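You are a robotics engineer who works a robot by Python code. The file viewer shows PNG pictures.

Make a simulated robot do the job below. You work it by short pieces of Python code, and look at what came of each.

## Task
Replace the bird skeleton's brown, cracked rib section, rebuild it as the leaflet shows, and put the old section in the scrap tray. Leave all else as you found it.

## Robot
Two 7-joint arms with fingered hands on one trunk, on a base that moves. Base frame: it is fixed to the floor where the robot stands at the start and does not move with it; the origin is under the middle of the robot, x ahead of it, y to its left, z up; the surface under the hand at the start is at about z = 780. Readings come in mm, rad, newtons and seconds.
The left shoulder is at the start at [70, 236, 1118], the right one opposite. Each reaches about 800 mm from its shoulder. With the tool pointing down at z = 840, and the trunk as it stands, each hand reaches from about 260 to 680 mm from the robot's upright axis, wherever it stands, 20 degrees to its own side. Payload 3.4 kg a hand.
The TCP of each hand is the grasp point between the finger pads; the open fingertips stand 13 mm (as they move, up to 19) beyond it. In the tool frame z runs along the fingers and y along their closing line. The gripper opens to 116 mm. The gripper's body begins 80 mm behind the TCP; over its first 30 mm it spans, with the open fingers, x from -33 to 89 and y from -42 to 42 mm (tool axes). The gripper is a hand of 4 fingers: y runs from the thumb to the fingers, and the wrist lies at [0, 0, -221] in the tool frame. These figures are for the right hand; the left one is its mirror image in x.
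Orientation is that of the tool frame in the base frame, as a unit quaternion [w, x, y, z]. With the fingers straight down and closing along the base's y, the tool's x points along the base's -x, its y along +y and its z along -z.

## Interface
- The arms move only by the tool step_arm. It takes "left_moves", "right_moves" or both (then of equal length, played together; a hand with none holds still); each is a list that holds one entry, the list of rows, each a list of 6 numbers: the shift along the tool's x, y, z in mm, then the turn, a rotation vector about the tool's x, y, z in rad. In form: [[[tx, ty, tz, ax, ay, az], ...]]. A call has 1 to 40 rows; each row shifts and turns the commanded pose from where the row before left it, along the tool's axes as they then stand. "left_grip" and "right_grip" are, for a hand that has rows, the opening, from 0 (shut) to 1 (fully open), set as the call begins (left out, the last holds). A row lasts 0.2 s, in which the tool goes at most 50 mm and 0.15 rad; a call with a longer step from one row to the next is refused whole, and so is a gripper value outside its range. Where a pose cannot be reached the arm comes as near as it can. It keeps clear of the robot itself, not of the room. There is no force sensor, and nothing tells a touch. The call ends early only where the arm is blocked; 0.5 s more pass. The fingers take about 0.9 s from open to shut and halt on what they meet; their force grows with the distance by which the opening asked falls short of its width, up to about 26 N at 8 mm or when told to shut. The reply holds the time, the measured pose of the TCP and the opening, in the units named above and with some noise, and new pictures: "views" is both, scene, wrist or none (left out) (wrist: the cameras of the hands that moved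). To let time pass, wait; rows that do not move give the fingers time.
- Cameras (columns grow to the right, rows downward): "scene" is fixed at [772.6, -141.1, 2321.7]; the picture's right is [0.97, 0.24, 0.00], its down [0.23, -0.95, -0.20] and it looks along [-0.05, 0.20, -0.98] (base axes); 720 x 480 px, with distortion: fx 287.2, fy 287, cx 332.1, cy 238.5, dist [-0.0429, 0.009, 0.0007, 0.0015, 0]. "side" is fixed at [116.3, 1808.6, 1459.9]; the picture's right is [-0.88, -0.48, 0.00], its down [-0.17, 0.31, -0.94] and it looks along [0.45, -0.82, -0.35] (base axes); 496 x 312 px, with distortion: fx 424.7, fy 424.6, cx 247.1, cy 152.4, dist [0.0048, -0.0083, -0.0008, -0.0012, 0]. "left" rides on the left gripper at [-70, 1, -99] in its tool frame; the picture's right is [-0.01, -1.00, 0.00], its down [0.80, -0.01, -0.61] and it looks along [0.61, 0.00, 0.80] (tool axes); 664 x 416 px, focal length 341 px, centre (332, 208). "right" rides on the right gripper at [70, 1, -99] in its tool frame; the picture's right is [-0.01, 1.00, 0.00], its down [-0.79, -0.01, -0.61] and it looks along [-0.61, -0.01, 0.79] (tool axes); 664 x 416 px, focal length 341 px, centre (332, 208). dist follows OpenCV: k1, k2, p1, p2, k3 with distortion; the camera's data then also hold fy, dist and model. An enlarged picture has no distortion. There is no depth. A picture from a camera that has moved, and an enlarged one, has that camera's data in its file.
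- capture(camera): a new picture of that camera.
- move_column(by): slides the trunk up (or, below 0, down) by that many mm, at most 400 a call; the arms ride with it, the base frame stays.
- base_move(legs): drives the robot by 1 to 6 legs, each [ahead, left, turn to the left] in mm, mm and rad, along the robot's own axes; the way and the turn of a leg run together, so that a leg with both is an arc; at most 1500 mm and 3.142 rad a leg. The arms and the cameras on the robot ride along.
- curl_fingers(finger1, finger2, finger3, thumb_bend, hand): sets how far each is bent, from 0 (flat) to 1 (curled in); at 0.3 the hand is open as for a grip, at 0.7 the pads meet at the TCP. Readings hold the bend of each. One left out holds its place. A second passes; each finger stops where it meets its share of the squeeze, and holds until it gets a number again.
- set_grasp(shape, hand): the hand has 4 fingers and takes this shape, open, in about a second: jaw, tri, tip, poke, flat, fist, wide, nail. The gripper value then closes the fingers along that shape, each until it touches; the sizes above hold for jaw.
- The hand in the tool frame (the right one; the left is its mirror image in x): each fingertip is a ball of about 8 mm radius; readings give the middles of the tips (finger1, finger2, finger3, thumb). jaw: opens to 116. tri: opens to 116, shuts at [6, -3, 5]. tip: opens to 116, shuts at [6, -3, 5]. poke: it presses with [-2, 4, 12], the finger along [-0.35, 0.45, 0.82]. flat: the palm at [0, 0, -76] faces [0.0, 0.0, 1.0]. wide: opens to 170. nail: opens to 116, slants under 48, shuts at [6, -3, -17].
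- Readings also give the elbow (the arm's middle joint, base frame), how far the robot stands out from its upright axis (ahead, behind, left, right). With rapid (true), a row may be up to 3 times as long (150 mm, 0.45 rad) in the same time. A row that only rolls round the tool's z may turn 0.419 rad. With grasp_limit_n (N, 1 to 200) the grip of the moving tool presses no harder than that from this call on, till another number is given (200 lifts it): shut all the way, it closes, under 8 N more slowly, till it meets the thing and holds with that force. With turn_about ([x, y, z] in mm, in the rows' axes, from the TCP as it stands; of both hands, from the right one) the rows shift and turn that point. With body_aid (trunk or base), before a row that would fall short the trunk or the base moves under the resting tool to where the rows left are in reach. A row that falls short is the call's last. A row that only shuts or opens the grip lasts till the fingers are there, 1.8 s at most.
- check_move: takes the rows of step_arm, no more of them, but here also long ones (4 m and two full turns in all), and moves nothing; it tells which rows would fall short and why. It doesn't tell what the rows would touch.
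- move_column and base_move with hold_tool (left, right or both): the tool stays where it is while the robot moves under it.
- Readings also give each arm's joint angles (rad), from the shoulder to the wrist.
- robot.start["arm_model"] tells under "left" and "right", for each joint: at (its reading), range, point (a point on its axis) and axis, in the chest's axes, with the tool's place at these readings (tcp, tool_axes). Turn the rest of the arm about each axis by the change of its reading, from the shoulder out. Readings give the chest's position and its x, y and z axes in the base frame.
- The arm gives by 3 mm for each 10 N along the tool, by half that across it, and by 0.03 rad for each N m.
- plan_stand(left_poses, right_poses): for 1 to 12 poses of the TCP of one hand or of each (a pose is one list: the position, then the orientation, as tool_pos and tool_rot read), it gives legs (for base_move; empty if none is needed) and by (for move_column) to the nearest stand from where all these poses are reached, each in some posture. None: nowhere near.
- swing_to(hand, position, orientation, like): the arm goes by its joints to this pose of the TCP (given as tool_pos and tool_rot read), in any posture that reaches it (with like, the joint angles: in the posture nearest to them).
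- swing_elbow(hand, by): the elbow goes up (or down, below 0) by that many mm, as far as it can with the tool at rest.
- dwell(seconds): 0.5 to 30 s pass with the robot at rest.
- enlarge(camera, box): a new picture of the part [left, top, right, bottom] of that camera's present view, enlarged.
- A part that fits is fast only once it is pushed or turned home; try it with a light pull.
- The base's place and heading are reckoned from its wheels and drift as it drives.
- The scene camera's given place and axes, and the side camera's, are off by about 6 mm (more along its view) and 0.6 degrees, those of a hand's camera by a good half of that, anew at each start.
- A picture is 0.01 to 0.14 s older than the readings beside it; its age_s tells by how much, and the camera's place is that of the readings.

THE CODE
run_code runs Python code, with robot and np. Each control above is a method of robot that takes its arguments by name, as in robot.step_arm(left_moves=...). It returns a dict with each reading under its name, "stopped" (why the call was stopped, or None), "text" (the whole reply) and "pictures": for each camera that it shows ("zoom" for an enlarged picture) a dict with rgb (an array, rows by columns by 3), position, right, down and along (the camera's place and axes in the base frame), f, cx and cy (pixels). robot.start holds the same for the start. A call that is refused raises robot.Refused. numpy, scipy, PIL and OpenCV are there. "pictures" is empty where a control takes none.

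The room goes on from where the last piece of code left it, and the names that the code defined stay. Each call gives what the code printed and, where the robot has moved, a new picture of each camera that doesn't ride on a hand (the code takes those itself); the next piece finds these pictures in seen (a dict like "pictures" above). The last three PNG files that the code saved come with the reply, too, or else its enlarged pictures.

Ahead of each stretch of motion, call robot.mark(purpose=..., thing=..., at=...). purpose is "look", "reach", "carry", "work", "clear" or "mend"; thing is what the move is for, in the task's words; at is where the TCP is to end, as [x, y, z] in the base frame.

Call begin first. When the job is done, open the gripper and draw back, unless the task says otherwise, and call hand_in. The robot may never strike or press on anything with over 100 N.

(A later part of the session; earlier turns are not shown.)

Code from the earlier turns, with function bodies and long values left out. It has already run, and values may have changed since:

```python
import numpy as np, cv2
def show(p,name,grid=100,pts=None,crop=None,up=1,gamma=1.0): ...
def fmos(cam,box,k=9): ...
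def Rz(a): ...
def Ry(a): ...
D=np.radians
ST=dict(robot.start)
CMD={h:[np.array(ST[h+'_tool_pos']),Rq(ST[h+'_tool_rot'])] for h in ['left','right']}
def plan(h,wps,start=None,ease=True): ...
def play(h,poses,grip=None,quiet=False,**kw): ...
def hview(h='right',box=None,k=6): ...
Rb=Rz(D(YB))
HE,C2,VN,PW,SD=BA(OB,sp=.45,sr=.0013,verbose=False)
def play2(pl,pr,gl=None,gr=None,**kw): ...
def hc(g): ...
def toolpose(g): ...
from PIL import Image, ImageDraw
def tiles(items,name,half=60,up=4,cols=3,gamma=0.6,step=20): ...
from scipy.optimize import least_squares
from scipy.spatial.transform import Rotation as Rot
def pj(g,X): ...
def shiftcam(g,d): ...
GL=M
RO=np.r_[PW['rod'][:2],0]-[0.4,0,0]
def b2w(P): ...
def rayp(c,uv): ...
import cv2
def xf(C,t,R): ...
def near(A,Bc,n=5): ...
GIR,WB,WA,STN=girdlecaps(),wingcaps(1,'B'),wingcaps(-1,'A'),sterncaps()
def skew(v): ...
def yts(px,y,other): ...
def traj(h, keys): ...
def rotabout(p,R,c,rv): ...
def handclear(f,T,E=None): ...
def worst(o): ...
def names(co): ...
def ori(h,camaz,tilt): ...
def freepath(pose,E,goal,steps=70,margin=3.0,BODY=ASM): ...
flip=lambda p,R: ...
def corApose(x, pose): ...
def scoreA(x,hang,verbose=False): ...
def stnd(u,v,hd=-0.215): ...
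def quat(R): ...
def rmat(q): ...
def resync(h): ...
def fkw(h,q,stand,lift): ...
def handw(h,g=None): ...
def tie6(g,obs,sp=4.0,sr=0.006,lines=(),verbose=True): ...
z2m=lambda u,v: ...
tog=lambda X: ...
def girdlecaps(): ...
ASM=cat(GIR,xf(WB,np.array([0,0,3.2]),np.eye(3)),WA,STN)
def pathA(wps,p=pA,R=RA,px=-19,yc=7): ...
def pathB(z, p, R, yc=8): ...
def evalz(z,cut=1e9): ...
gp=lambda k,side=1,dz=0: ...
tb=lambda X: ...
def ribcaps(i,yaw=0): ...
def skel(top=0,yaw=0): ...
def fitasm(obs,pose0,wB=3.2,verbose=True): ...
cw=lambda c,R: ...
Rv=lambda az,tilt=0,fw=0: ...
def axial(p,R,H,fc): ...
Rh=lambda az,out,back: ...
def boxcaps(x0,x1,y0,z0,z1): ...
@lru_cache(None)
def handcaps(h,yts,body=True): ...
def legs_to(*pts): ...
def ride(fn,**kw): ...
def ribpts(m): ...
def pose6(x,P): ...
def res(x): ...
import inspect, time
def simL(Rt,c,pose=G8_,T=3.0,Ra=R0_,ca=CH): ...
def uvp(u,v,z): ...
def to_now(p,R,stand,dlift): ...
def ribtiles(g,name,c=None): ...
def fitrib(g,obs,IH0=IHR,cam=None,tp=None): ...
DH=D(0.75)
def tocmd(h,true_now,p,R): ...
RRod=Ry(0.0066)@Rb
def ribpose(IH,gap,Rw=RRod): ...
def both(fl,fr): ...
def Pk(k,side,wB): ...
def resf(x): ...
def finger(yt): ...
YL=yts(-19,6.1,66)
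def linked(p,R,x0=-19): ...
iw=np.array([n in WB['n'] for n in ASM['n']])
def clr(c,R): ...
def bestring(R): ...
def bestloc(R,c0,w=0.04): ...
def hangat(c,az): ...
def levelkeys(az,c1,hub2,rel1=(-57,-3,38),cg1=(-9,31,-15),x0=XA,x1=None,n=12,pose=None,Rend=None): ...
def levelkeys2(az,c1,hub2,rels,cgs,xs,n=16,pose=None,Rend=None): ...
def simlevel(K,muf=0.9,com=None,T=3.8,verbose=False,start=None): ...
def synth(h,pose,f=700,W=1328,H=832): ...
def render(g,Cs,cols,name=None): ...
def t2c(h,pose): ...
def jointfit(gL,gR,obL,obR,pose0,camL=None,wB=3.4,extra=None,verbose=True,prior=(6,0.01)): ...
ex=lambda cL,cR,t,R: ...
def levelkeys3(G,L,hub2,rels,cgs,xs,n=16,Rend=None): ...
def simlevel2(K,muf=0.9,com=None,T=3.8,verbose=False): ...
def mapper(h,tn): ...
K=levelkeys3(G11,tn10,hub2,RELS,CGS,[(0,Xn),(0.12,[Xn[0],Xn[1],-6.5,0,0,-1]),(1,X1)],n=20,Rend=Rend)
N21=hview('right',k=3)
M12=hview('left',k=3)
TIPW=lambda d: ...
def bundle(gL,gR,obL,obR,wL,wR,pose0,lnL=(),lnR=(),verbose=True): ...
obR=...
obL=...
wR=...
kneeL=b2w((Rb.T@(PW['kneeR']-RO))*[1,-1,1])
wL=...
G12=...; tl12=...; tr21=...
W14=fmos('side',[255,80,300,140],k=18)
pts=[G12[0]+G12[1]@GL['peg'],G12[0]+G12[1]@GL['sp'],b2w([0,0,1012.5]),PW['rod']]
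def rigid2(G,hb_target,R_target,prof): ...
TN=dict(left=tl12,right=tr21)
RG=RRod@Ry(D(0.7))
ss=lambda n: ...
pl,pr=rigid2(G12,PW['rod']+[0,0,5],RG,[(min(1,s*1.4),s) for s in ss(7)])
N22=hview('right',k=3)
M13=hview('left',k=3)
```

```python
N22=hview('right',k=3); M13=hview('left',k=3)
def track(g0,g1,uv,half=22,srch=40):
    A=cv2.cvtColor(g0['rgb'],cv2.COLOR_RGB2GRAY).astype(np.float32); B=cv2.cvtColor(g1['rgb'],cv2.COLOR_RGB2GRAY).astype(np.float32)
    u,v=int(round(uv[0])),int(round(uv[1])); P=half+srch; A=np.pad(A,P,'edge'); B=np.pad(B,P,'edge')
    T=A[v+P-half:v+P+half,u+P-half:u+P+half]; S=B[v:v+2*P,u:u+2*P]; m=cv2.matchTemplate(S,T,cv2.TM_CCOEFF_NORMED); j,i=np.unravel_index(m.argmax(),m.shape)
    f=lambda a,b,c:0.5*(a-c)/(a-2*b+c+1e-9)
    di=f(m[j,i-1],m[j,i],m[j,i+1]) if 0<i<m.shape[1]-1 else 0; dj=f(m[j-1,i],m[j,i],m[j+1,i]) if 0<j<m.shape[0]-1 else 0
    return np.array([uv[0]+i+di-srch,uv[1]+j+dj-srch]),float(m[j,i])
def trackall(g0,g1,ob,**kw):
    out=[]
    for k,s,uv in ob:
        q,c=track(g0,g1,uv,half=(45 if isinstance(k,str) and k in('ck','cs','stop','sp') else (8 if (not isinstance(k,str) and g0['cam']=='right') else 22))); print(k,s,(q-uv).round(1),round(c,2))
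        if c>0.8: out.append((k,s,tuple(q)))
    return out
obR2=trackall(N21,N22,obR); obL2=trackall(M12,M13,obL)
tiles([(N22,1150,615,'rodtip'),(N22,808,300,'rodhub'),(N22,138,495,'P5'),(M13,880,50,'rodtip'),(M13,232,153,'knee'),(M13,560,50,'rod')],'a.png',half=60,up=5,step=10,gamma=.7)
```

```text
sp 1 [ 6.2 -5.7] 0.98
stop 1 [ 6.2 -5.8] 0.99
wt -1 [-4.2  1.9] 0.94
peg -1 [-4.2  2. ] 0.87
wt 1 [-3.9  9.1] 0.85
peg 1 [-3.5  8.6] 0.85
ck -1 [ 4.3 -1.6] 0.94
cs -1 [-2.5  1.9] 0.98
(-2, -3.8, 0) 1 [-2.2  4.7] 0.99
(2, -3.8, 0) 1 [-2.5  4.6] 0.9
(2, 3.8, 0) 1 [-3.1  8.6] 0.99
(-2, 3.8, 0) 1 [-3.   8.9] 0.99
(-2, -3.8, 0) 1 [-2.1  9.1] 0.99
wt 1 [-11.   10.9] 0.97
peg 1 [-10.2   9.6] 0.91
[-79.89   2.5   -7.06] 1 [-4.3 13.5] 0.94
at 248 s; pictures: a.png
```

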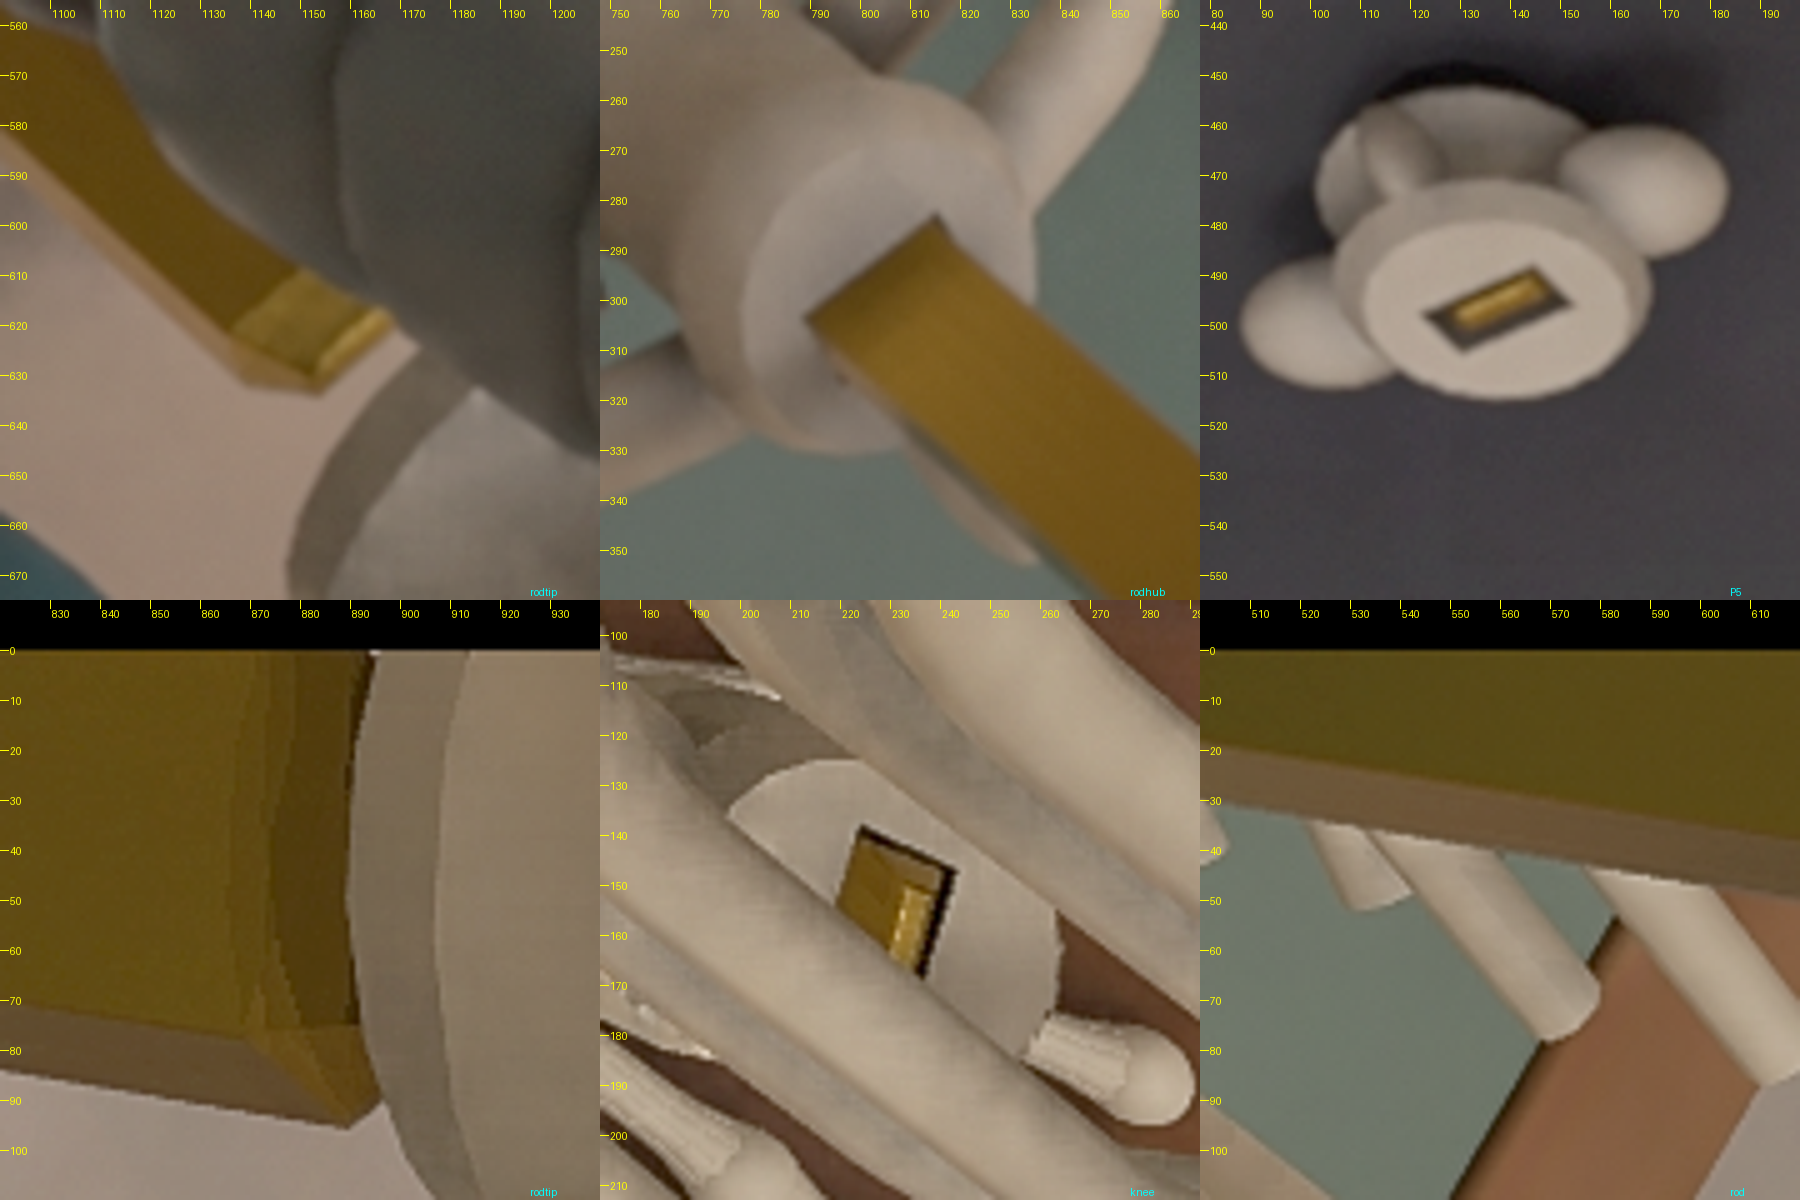

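```python
wR=[(b2w([-2.3,0,1012.5]),(802,293),0.4),(TIPW([1.75,-3.5,-2]),(1139.5,632),0.25),(TIPW([-1.75,-3.5,-2]),(1136,621),0.25),(TIPW([0,-2.5,0]),(1153.5,631.5),0.25),('P5',(137.5,495.8),0.7)]
wL=[(TIPW([1.75,3.5,-2]),(869,78),0.25),(TIPW([-1.75,3.5,-2]),(890,95.5),0.25),(kneeL,(233,159),2.0)]
G13,tl13,tr22,cL13,cR22=bundle(M13,N22,obL2,obR2,wL,wR,(PW['rod']+[0,0,25],RG),lnL=[((-1.75,3.5,0),(560,40.3)),((1.75,3.5,0),(560,27.5))])
```

```text
hub bottom - tip (rod axes) [ 0.79 -0.67  4.45] +- [0.26 0.17 0.19] tilt/yaw [-0.25  0.66 -1.08]
shifts L [ 0.2  7.9 -1. ] [-0.01 -0.05  0.56] R [ 0.8  5.6 -0.4] [0.15 0.24 0.84] 
res [-0.5 -0.   0.4  0.2  0.2 -0.   0.5 -0.2 -0.1  0.2 -0.1 -0.  -0.3 -0.4  0.   0.3  0.3 -0.4  0.  -0.  -0.3 -0.6  0.4  0.8  0.6 -0.  -0.2 -0.   0.2  0.1 -0.3
  0.5 -0.1 -0.1 -0.6  1.1  0.3 -1.  -0.2  0.1 -0.7 -0.8  0.9  0.4  0.3  0.5 -0.8 -0.3  0.2 -0.2  0.   0.2 -0.6 -0.1 -0.2  0.2  0.2 -0.3  0.4  0.6  1.   0.3]
at 248 s; pictures: none, as the robot has not moved
```

```python
TN=dict(left=tl13,right=tr22)
H=4.45+26; zs=[1,2.3,3.8,5.5,7.5,10,13,17,21.5,26,29,H]
pl,pr=rigid2(G13,PW['rod']+RRod@[0,0,-26],RG,[(min(1,(i+1)/2),z/H) for i,z in enumerate(zs)])
robot.mark(purpose='work',thing='shoulder piece with wings and breastbone',at=[float(x) for x in pr[-1][0]])
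play2(pl,pr); time.sleep(0.3)
N23=hview('right',k=3); M14=hview('left',k=3)
Image.fromarray(np.vstack([np.array(show(N23,None,100,gamma=.8)),np.array(show(M14,None,100,gamma=.8))])).resize((1500,1880)).save('c.png')
obR3=trackall(N22,N23,obR2); obL3=trackall(M13,M14,obL2)
```

```text
left t 250.9 pos [ 694.5  609.2 1111.9] off [ 2.98 -4.97  0.64] rot(mrad) [-4.91 -0.8  -4.49] gap 0.0 q [1.433, 0.621, -1.614, 1.292, -0.702, 1.487, -1.689]
right t 250.9 pos [ 684.6  542.1 1099.4] off [ 3.14 -1.13 -0.85] rot(mrad) [ 7.5  -2.01 -8.  ] gap 0.2 q [1.592, 0.75, -1.745, 2.035, 1.417, -0.789, -0.089]
sp 1 [  2.8 -13. ] 0.97
stop 1 [  2.  -12.4] 0.99
wt -1 [-1.8 -1. ] 0.95
peg -1 [-1.6 -0.8] 0.88
wt 1 [-1.8 -3.5] 0.79
peg 1 [-1.  -3.8] 0.6
ck -1 [-1.1  0.3] 0.85
cs -1 [-1.5 -1.9] 0.97
(-2, -3.8, 0) 1 [-0.5 -3.2] 0.94
(2, -3.8, 0) 1 [-6.3  3.4] 0.78
(2, 3.8, 0) 1 [  2.4 -10. ] 0.94
(-2, 3.8, 0) 1 [ 2.4 -9.7] 0.74
(-2, -3.8, 0) 1 [  4.2 -40. ] 0.52
wt 1 [ 0.9 -8.9] 0.96
peg 1 [-0.3 -7.2] 0.78
[-79.89   2.5   -7.06] 1 [-5.1 -1.2] 0.96
at 251 s; pictures: scene, side, c.png
```

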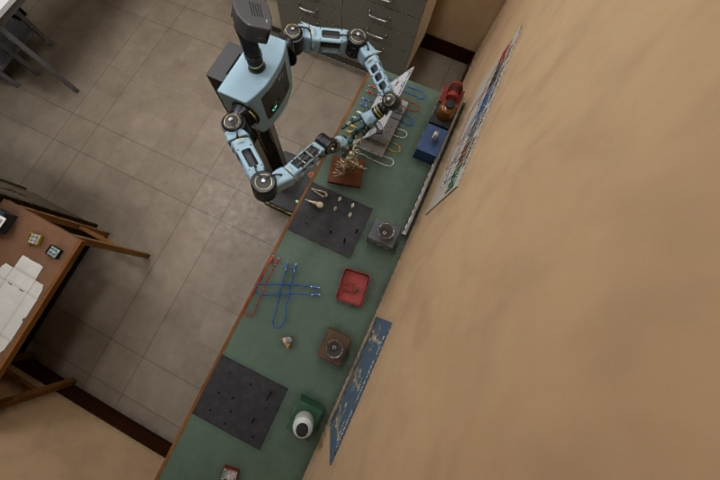

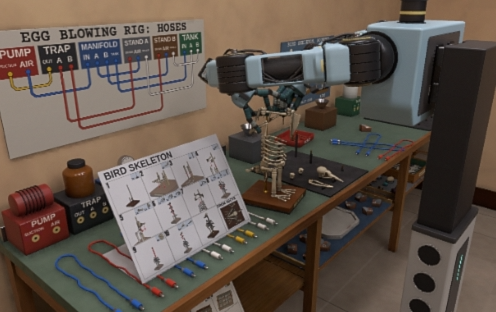

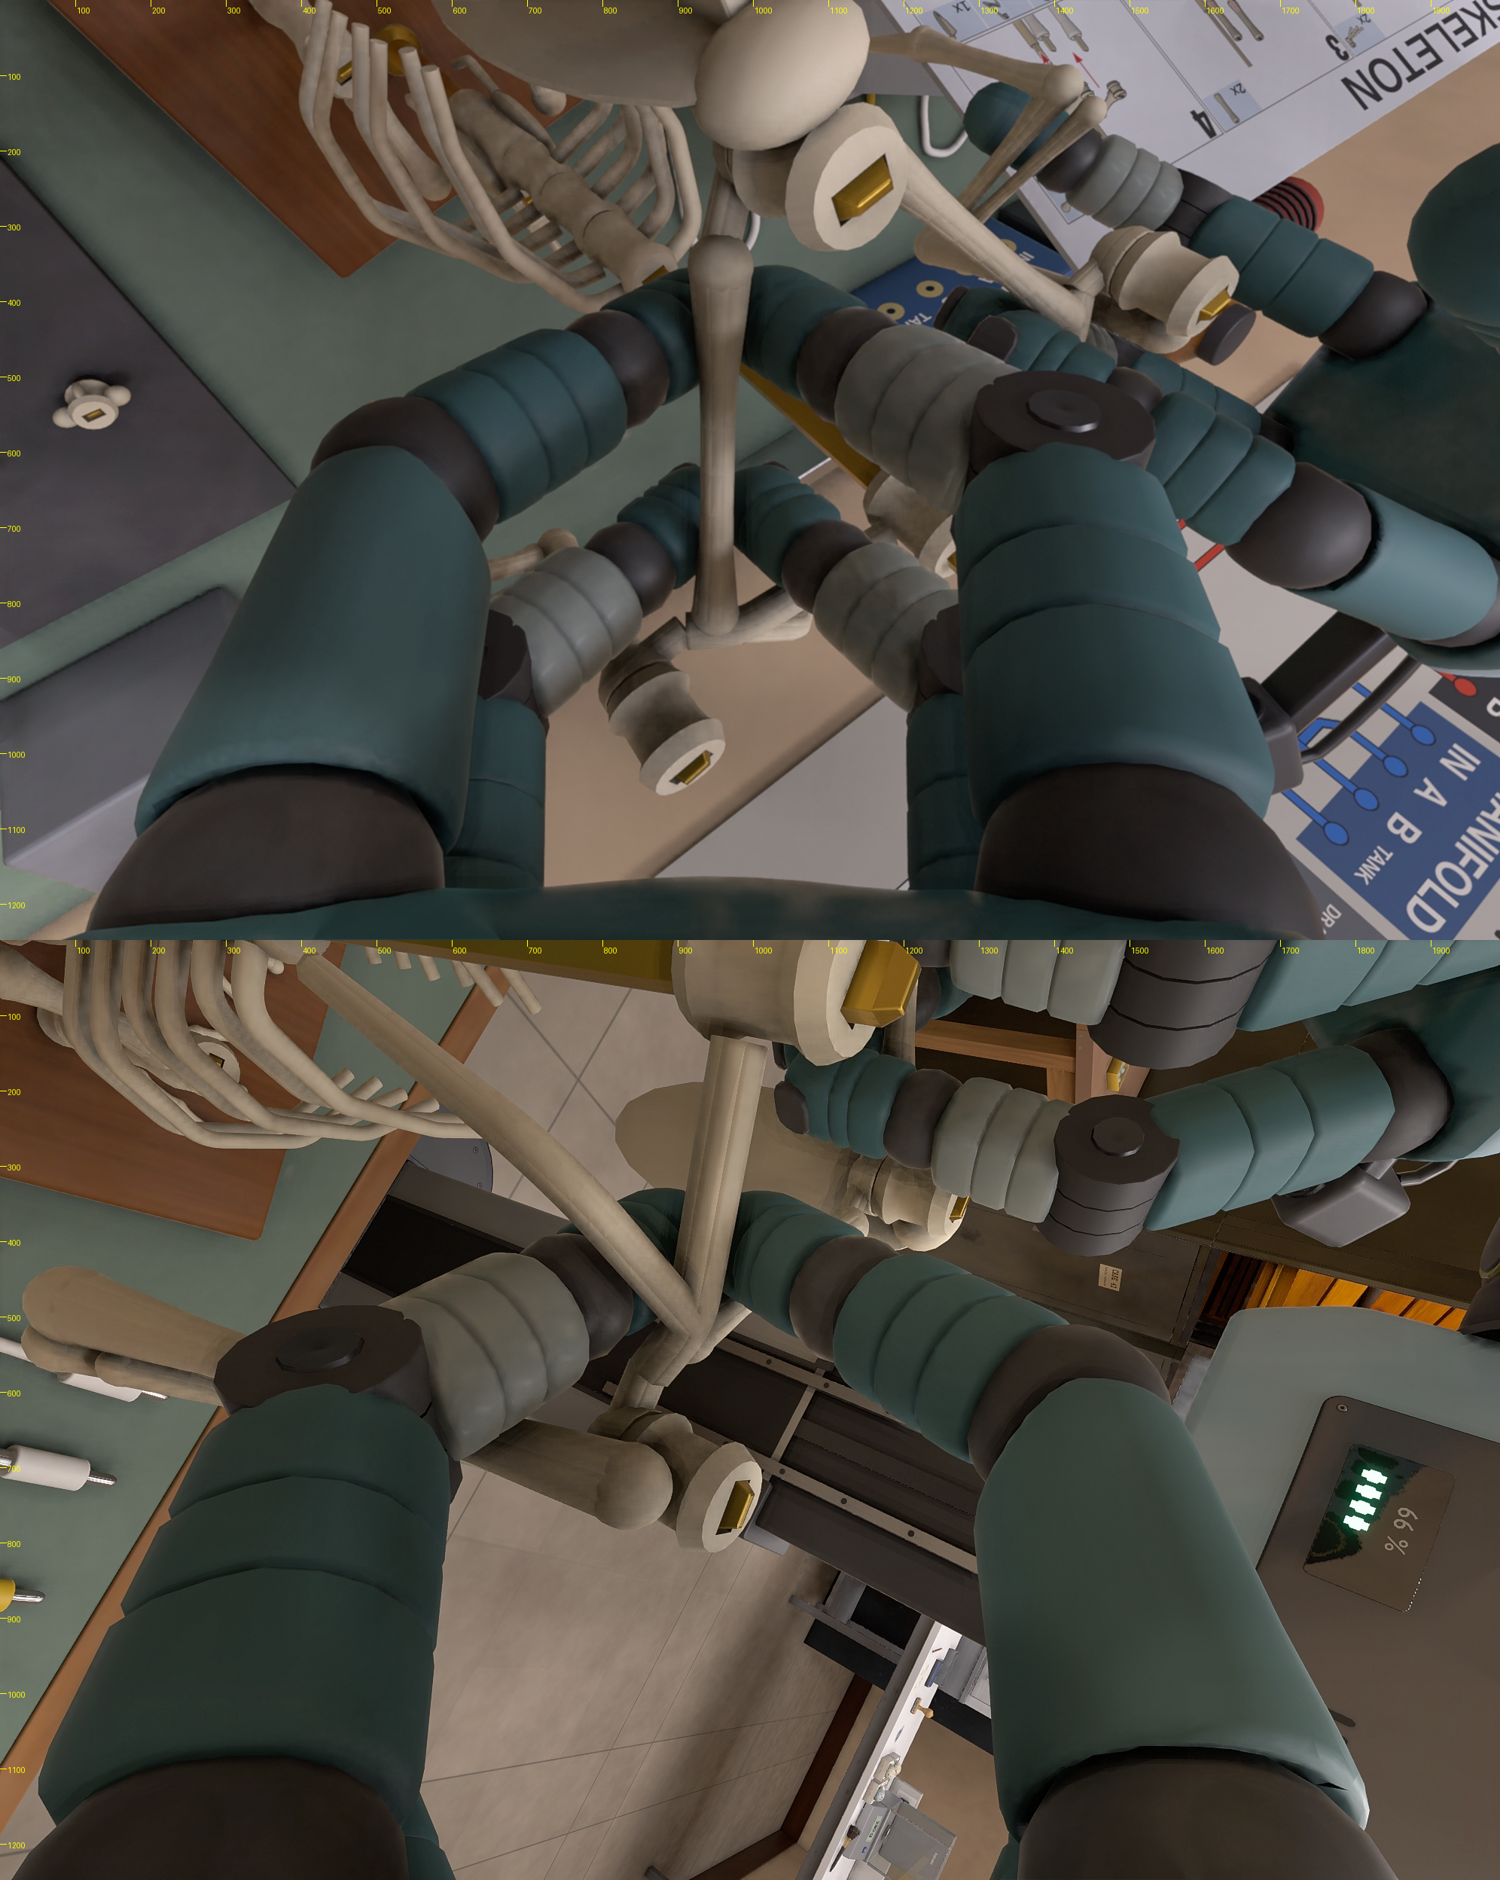

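```python
relL=(G13[1].T@(tl13[0]-G13[0]),G13[1].T@tl13[1]); relR=(G13[1].T@(tr22[0]-G13[0]),G13[1].T@tr22[1])
WB0=dict(WB); ASM0=dict(ASM,a=ASM['a']-np.outer(iw,[0,0,3.2]),b=ASM['b']-np.outer(iw,[0,0,3.2]))
def at(dz,rel,d=(0,0,0)):
    H=b2w([0,0,1033.2+dz]); return H+Rb@(rel[0]+d),Rb@rel[1]
SK2=skel(0,0)
for dz in (16,14,12,10,6,4,2):
    print(dz,near(xf(handcaps('right',(6,)*4),*at(dz,relR)),SK2,1),near(xf(handcaps('right',(15,)*4),*at(dz,relR)),SK2,1),near(xf(handcaps('left',YL),*at(dz,relL)),SK2,2),near(xf(ASM0,b2w([0,0,1033.2+dz]),Rb),SK2,4)[2:])
A14=xf(ASM0,b2w([0,0,1033.2+14]),Rb); A0=xf(ASM0,b2w([0,0,1033.2]),Rb); A4=xf(ASM0,b2w([0,0,1033.2+4]),Rb)
print('right out')
for d in (0,5,10,15,20,30,50):
    H=xf(handcaps('right',(15,)*4),*at(14,relR,-relR[1][:,2]*d)); print(d,near(H,A14,2),near(H,A0,1),near(H,SK2,1))
print('left out',relL[1].round(2))
u=np.cross([0,0,1],relL[1][:,0]); u/=np.linalg.norm(u); u*=np.sign(u[0]); print(u)
for d,up in ((0,0),(5,0),(10,0),(15,0),(20,0),(30,3),(45,15),(60,40)):
    H=xf(handcaps('left',(66,66,7,36)),*at(4,relL,u*d+[0,0,up])); print(d,near(H,A4 if d<18 else A0,3),near(H,SK2,1))
```

```text
16 [('tip+x-y', 'rib0-3', 2.9)] [('tip+x-y', 'rib0-3', -0.4)] [('tip-x+y', 'rib0+1', 15.3), ('tip-x+y', 'rib0+0', 17.7)] [('armA', 'rod', 1.2), ('hookB', 'sp1', 14.4)]
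14 [('tip+x-y', 'rib0-3', 0.9)] [('tip+x-y', 'rib0-3', -1.9)] [('tip-x+y', 'rib0+1', 13.4), ('tip-x+y', 'rib0+2', 15.8)] [('armA', 'rod', 1.2), ('hookB', 'sp1', 14.2)]
12 [('tip+x-y', 'rib0-3', -1.1)] [('tip+x-y', 'rib0-3', -3.1)] [('tip-x+y', 'rib0+1', 11.5), ('tip-x+y', 'rib0+2', 14.0)] [('armA', 'rod', 1.2), ('hub', 'spine', 12.4)]
10 [('tip+x-y', 'rib0-3', -3.0)] [('tip+x-y', 'rib0-3', -4.0)] [('tip-x+y', 'rib0+1', 9.5), ('tip-x+y', 'rib0+2', 12.2)] [('armA', 'rod', 1.2), ('hub', 'spine', 10.4)]
6 [('tip+x-y', 'rib0-3', -7.0)] [('tip+x-y', 'rib0-3', -3.8)] [('tip-x+y', 'rib0+1', 5.8), ('tip-x+y', 'rib0+2', 8.7)] [('armA', 'rod', 1.2), ('hub', 'spine', 6.4)]
4 [('tip+x-y', 'rib0-3', -8.9)] [('tip+x-y', 'rib0-3', -2.9)] [('tip-x+y', 'rib0+1', 4.0), ('tip-x+y', 'rib0+2', 7.0)] [('armA', 'rod', 1.2), ('hub', 'spine', 4.4)]
2 [('tip+x-y', 'rib0-3', -9.9)] [('tip+x-y', 'rib0-3', -1.7)] [('tip-x+y', 'rib0+1', 2.2), ('tip-x+y', 'rib0+2', 5.4)] [('armA', 'rod', 1.2), ('hub', 'spine', 2.4)]
right out
0 [('tip-x+y', 'armA', 1.3), ('mid-x-y', 'seatA', 5.4)] [('tip-x-y', 'corA', -6.8)] [('tip+x-y', 'rib0-3', -1.9)]
5 [('tip-x+y', 'armA', 1.7), ('tip-x-y', 'corA', 3.4)] [('tip-x-y', 'corA', -7.1)] [('tip+x-y', 'rib0-3', 2.9)]
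10 [('tip-x-y', 'corA', 1.1), ('tip+x-y', 'corA', 2.5)] [('tip-x-y', 'corA', -3.3)] [('tip+x-y', 'rib0-3', 7.8)]
15 [('tip-x-y', 'corA', 0.5), ('tip+x-y', 'corA', 2.3)] [('tip-x-y', 'corA', 1.4)] [('tip+x-y', 'rib0-3', 12.6)]
20 [('tip-x-y', 'corA', 1.9), ('tip+x-y', 'corA', 3.8)] [('tip-x-y', 'whubA', 4.7)] [('tip+x-y', 'rib0-3', 17.5)]
30 [('tip-x-y', 'whubA', 6.1), ('tip-x-y', 'corA', 8.5)] [('tip-x-y', 'whubA', 7.4)] [('tip+x-y', 'rib0-3', 27.2)]
50 [('tip-x-y', 'whubA', 14.4), ('tip-x-y', 'pegA', 18.0)] [('tip-x-y', 'whubA', 21.3)] [('tip-x+y', 'rod', 41.2)]
left out [[-0.58  0.49 -0.65]
 [ 0.81  0.35 -0.47]
 [-0.   -0.8  -0.6 ]]
[ 0.81  0.58 -0.  ]
0 [('tip-x+y', 'scapB', -1.9), ('tip-x+y', 'armB', -0.7), ('mid-x+y', 'scapB', -0.6)] [('tip-x+y', 'rib0+1', 3.4)]
5 [('tip-x+y', 'scapB', -1.7), ('tip-x+y', 'armB', -0.6), ('mid-x+y', 'humB', 0.6)] [('tip-x+y', 'rib0+1', 5.3)]
10 [('tip-x+y', 'scapB', -1.6), ('tip-x+y', 'armB', -0.1), ('mid-x+y', 'humB', 0.5)] [('tip-x+y', 'rib0+1', 7.9)]
15 [('tip-x+y', 'scapB', -1.5), ('mid-x+y', 'humB', 1.6), ('tip-x+y', 'armB', 2.0)] [('tip-x+y', 'rib0+1', 11.0)]
20 [('tip-x+y', 'scapB', -3.5), ('tip-x+y', 'humB', 2.8), ('tip-x+y', 'armB', 3.1)] [('tip-x+y', 'rib0+1', 14.3)]
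30 [('tip-x+y', 'humB', 3.3), ('tip-x+y', 'scapB', 3.3), ('tip-x+y', 'headB', 6.1)] [('tip-x-y', 'rod', 22.8)]
45 [('tip-x+y', 'headB', 10.6), ('tip-x+y', 'humB', 11.4), ('tip-x+y', 'scapB', 19.0)] [('tip-x-y', 'rod', 29.7)]
60 [('tip-x+y', 'headB', 32.0), ('tip-x+y', 'humB', 33.4), ('tip-x+y', 'whubB', 39.3)] [('tip-x-y', 'rod', 40.2)]
at 251 s; pictures: none, as the robot has not moved
```

```python
d=np.array([-0.45,0,-71.5])
pl=plan('left',[(CMD['left'][0]+d,None,8)]); pr=plan('right',[(CMD['right'][0]+d,None,8)])
robot.mark(purpose='work',thing='shoulder piece with wings and breastbone',at=[float(x) for x in pr[-1][0]])
play2(pl,pr); time.sleep(0.2)
N24=hview('right',k=3); M15=hview('left',k=3)
Image.fromarray(np.vstack([np.array(show(N24,None,100,gamma=.8)),np.array(show(M15,None,100,gamma=.8))])).resize((1500,1880)).save('a.png')
W15=fmos('side',[245,100,315,185],k=12); show(W15,'b.png',100,gamma=.8)
```

```text
left t 253.2 pos [ 693.2  609.5 1037.8] off [ 2.13 -4.67 -1.96] rot(mrad) [-4.91 -0.8  -4.49] gap 0.0 q [1.3, 0.555, -1.637, 1.169, -0.756, 1.44, -1.817]
right t 253.2 pos [ 683.6  542.3 1027.6] off [ 2.59 -0.93 -1.15] rot(mrad) [ 7.5  -2.01 -8.  ] gap 0.2 q [1.463, 0.716, -1.834, 1.967, 1.248, -0.665, -0.065]
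at 253 s; pictures: scene, side, a.png, b.png
```

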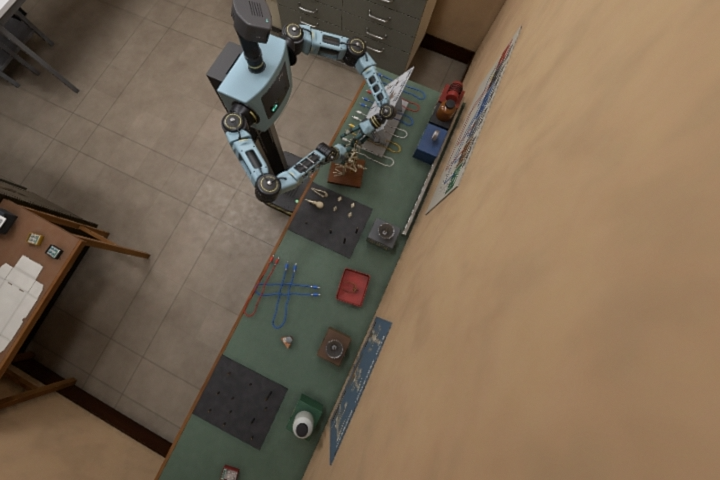

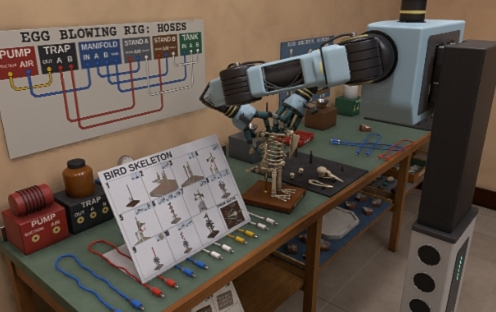

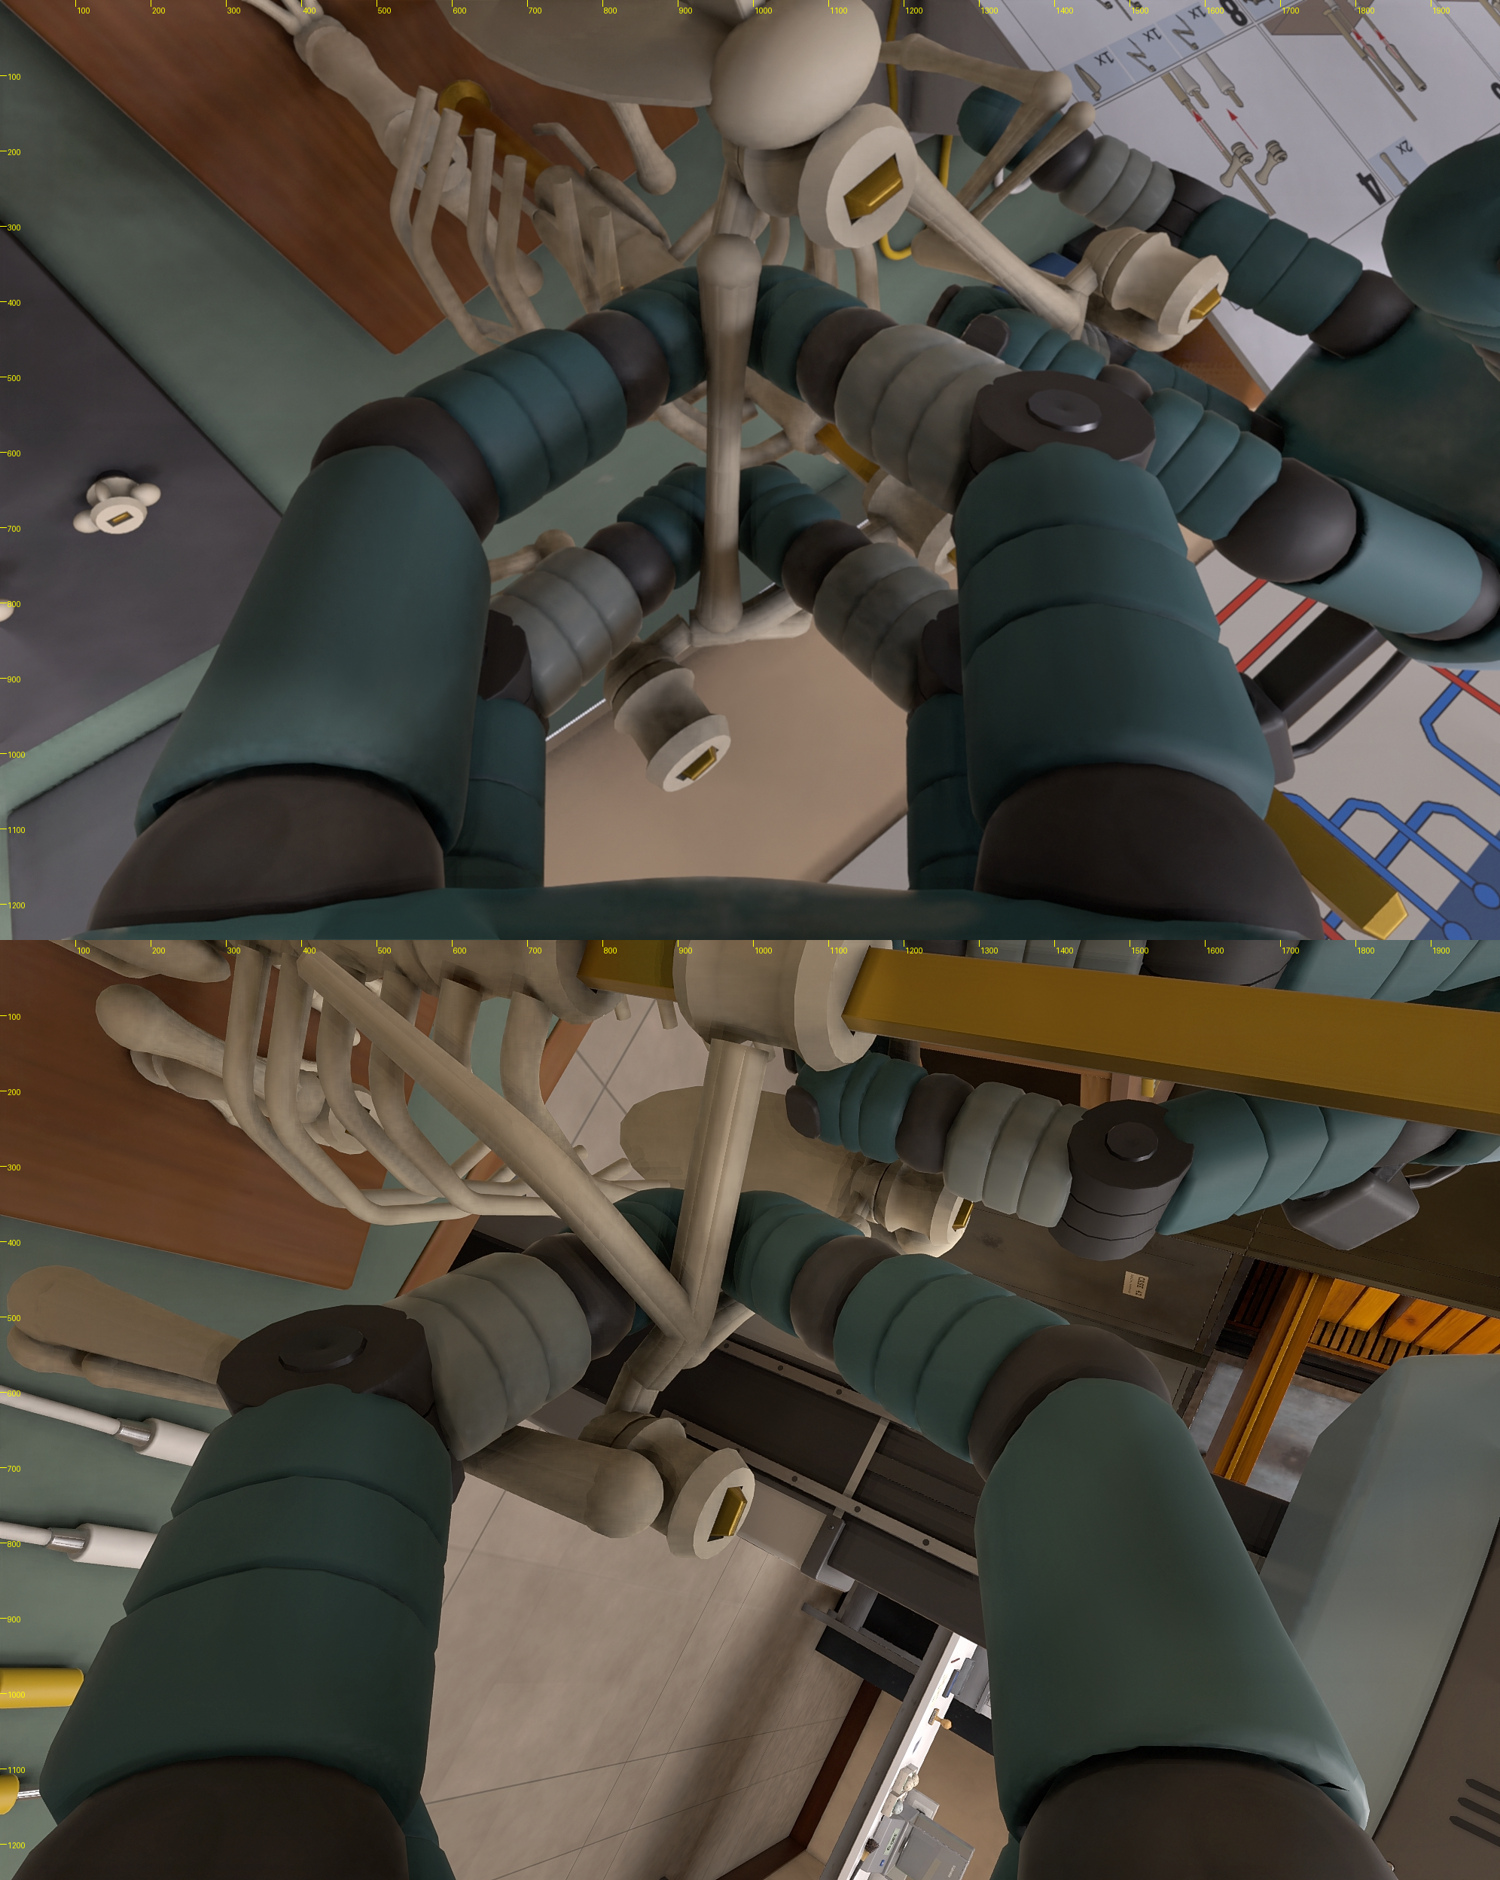

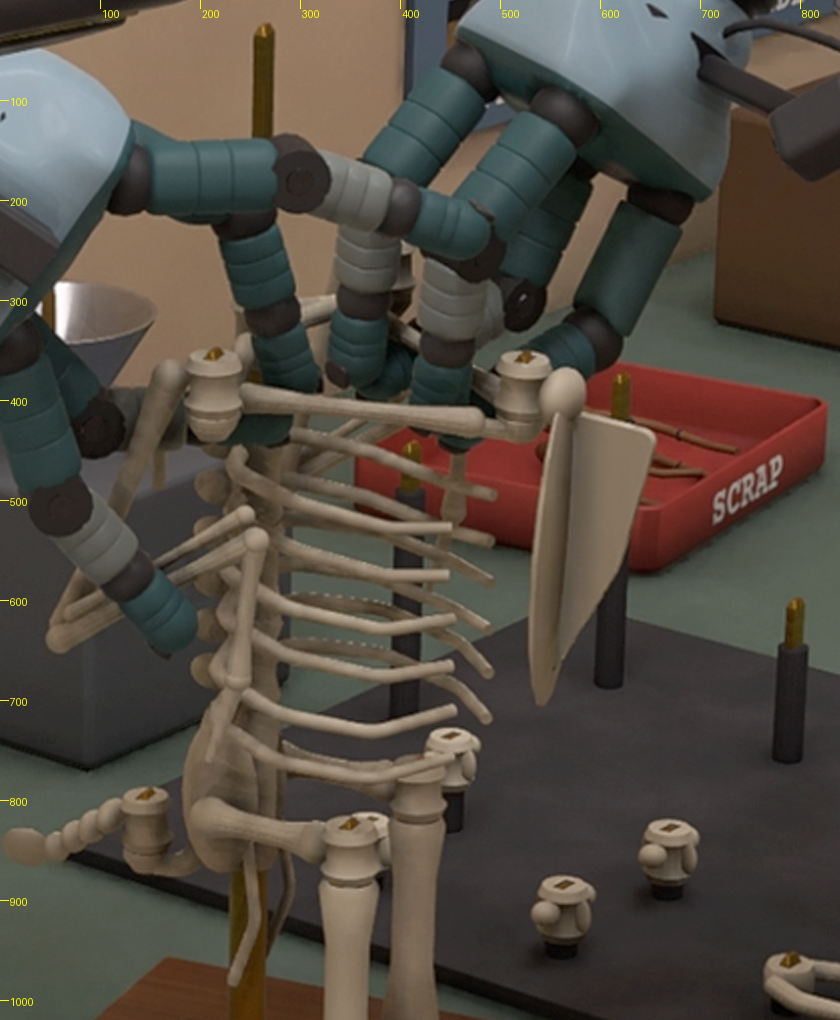

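```python
d_=rayp(W15,(214,349)); X=b2w(GL['peg']*[1,1,0]); t=((X-W15['position'])[:2]@d_[:2])/(d_[:2]@d_[:2]); zB=(W15['position']+t*d_)[2]; dzn=zB-1035.8; print('wing peg above seat',dzn)
c,R=CMD['right']
robot.mark(purpose='clear',thing='shoulder piece with wings and breastbone',at=[float(x) for x in c+R@[0,-1,-55]])
play('right',[(c+R@[0,0,-1],R)]*2,grip=0.14,quiet=True); print(ST['right_fingertips'])
pr=plan('right',[(c+R@[0,-1.5,-10],R,5),(c+R@[0,-1.5,-24],R,7),(c+R@[0,0,-55],R,12)])
n=len(pr); cl,Rl=CMD['left']; low=dzn-3.0
pl=[(cl,Rl)]*(n-5)+[(cl-[0,0,low*s],Rl) for s in ss(6)]
print(n,low)
play2(pl,pr); time.sleep(0.2)
N25=hview('right',k=3); M16=hview('left',k=3)
Image.fromarray(np.vstack([np.array(show(N25,None,100,gamma=.8)),np.array(show(M16,None,100,gamma=.8))])).resize((1500,1880)).save('a.png')
W16=fmos('side',[245,100,315,185],k=12); show(W16,'b.png',100,gamma=.8)
```

```text
wing peg above seat 18.946915838829227
[[18.7, 16.8, 5.0], [-18.8, 15.5, 4.8], [-18.0, -15.0, 4.1], [18.7, -16.4, 4.9]]
7 15.946915838829227
left t 256.4 pos [ 692.7  610.  1023.2] off [ 1.63 -4.17 -0.61] rot(mrad) [-4.91 -0.8  -4.49] gap 0.0 q [1.272, 0.538, -1.641, 1.134, -0.766, 1.433, -1.847]
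right t 256.4 pos [ 665.5  515.3 1072.3] off [ 3.34 -1.6  -0.91] rot(mrad) [ 7.5  -2.01 -8.  ] gap 15.5 q [1.543, 0.864, -1.791, 2.105, 1.356, -0.738, -0.127]
at 256 s; pictures: scene, side, a.png, b.png
```

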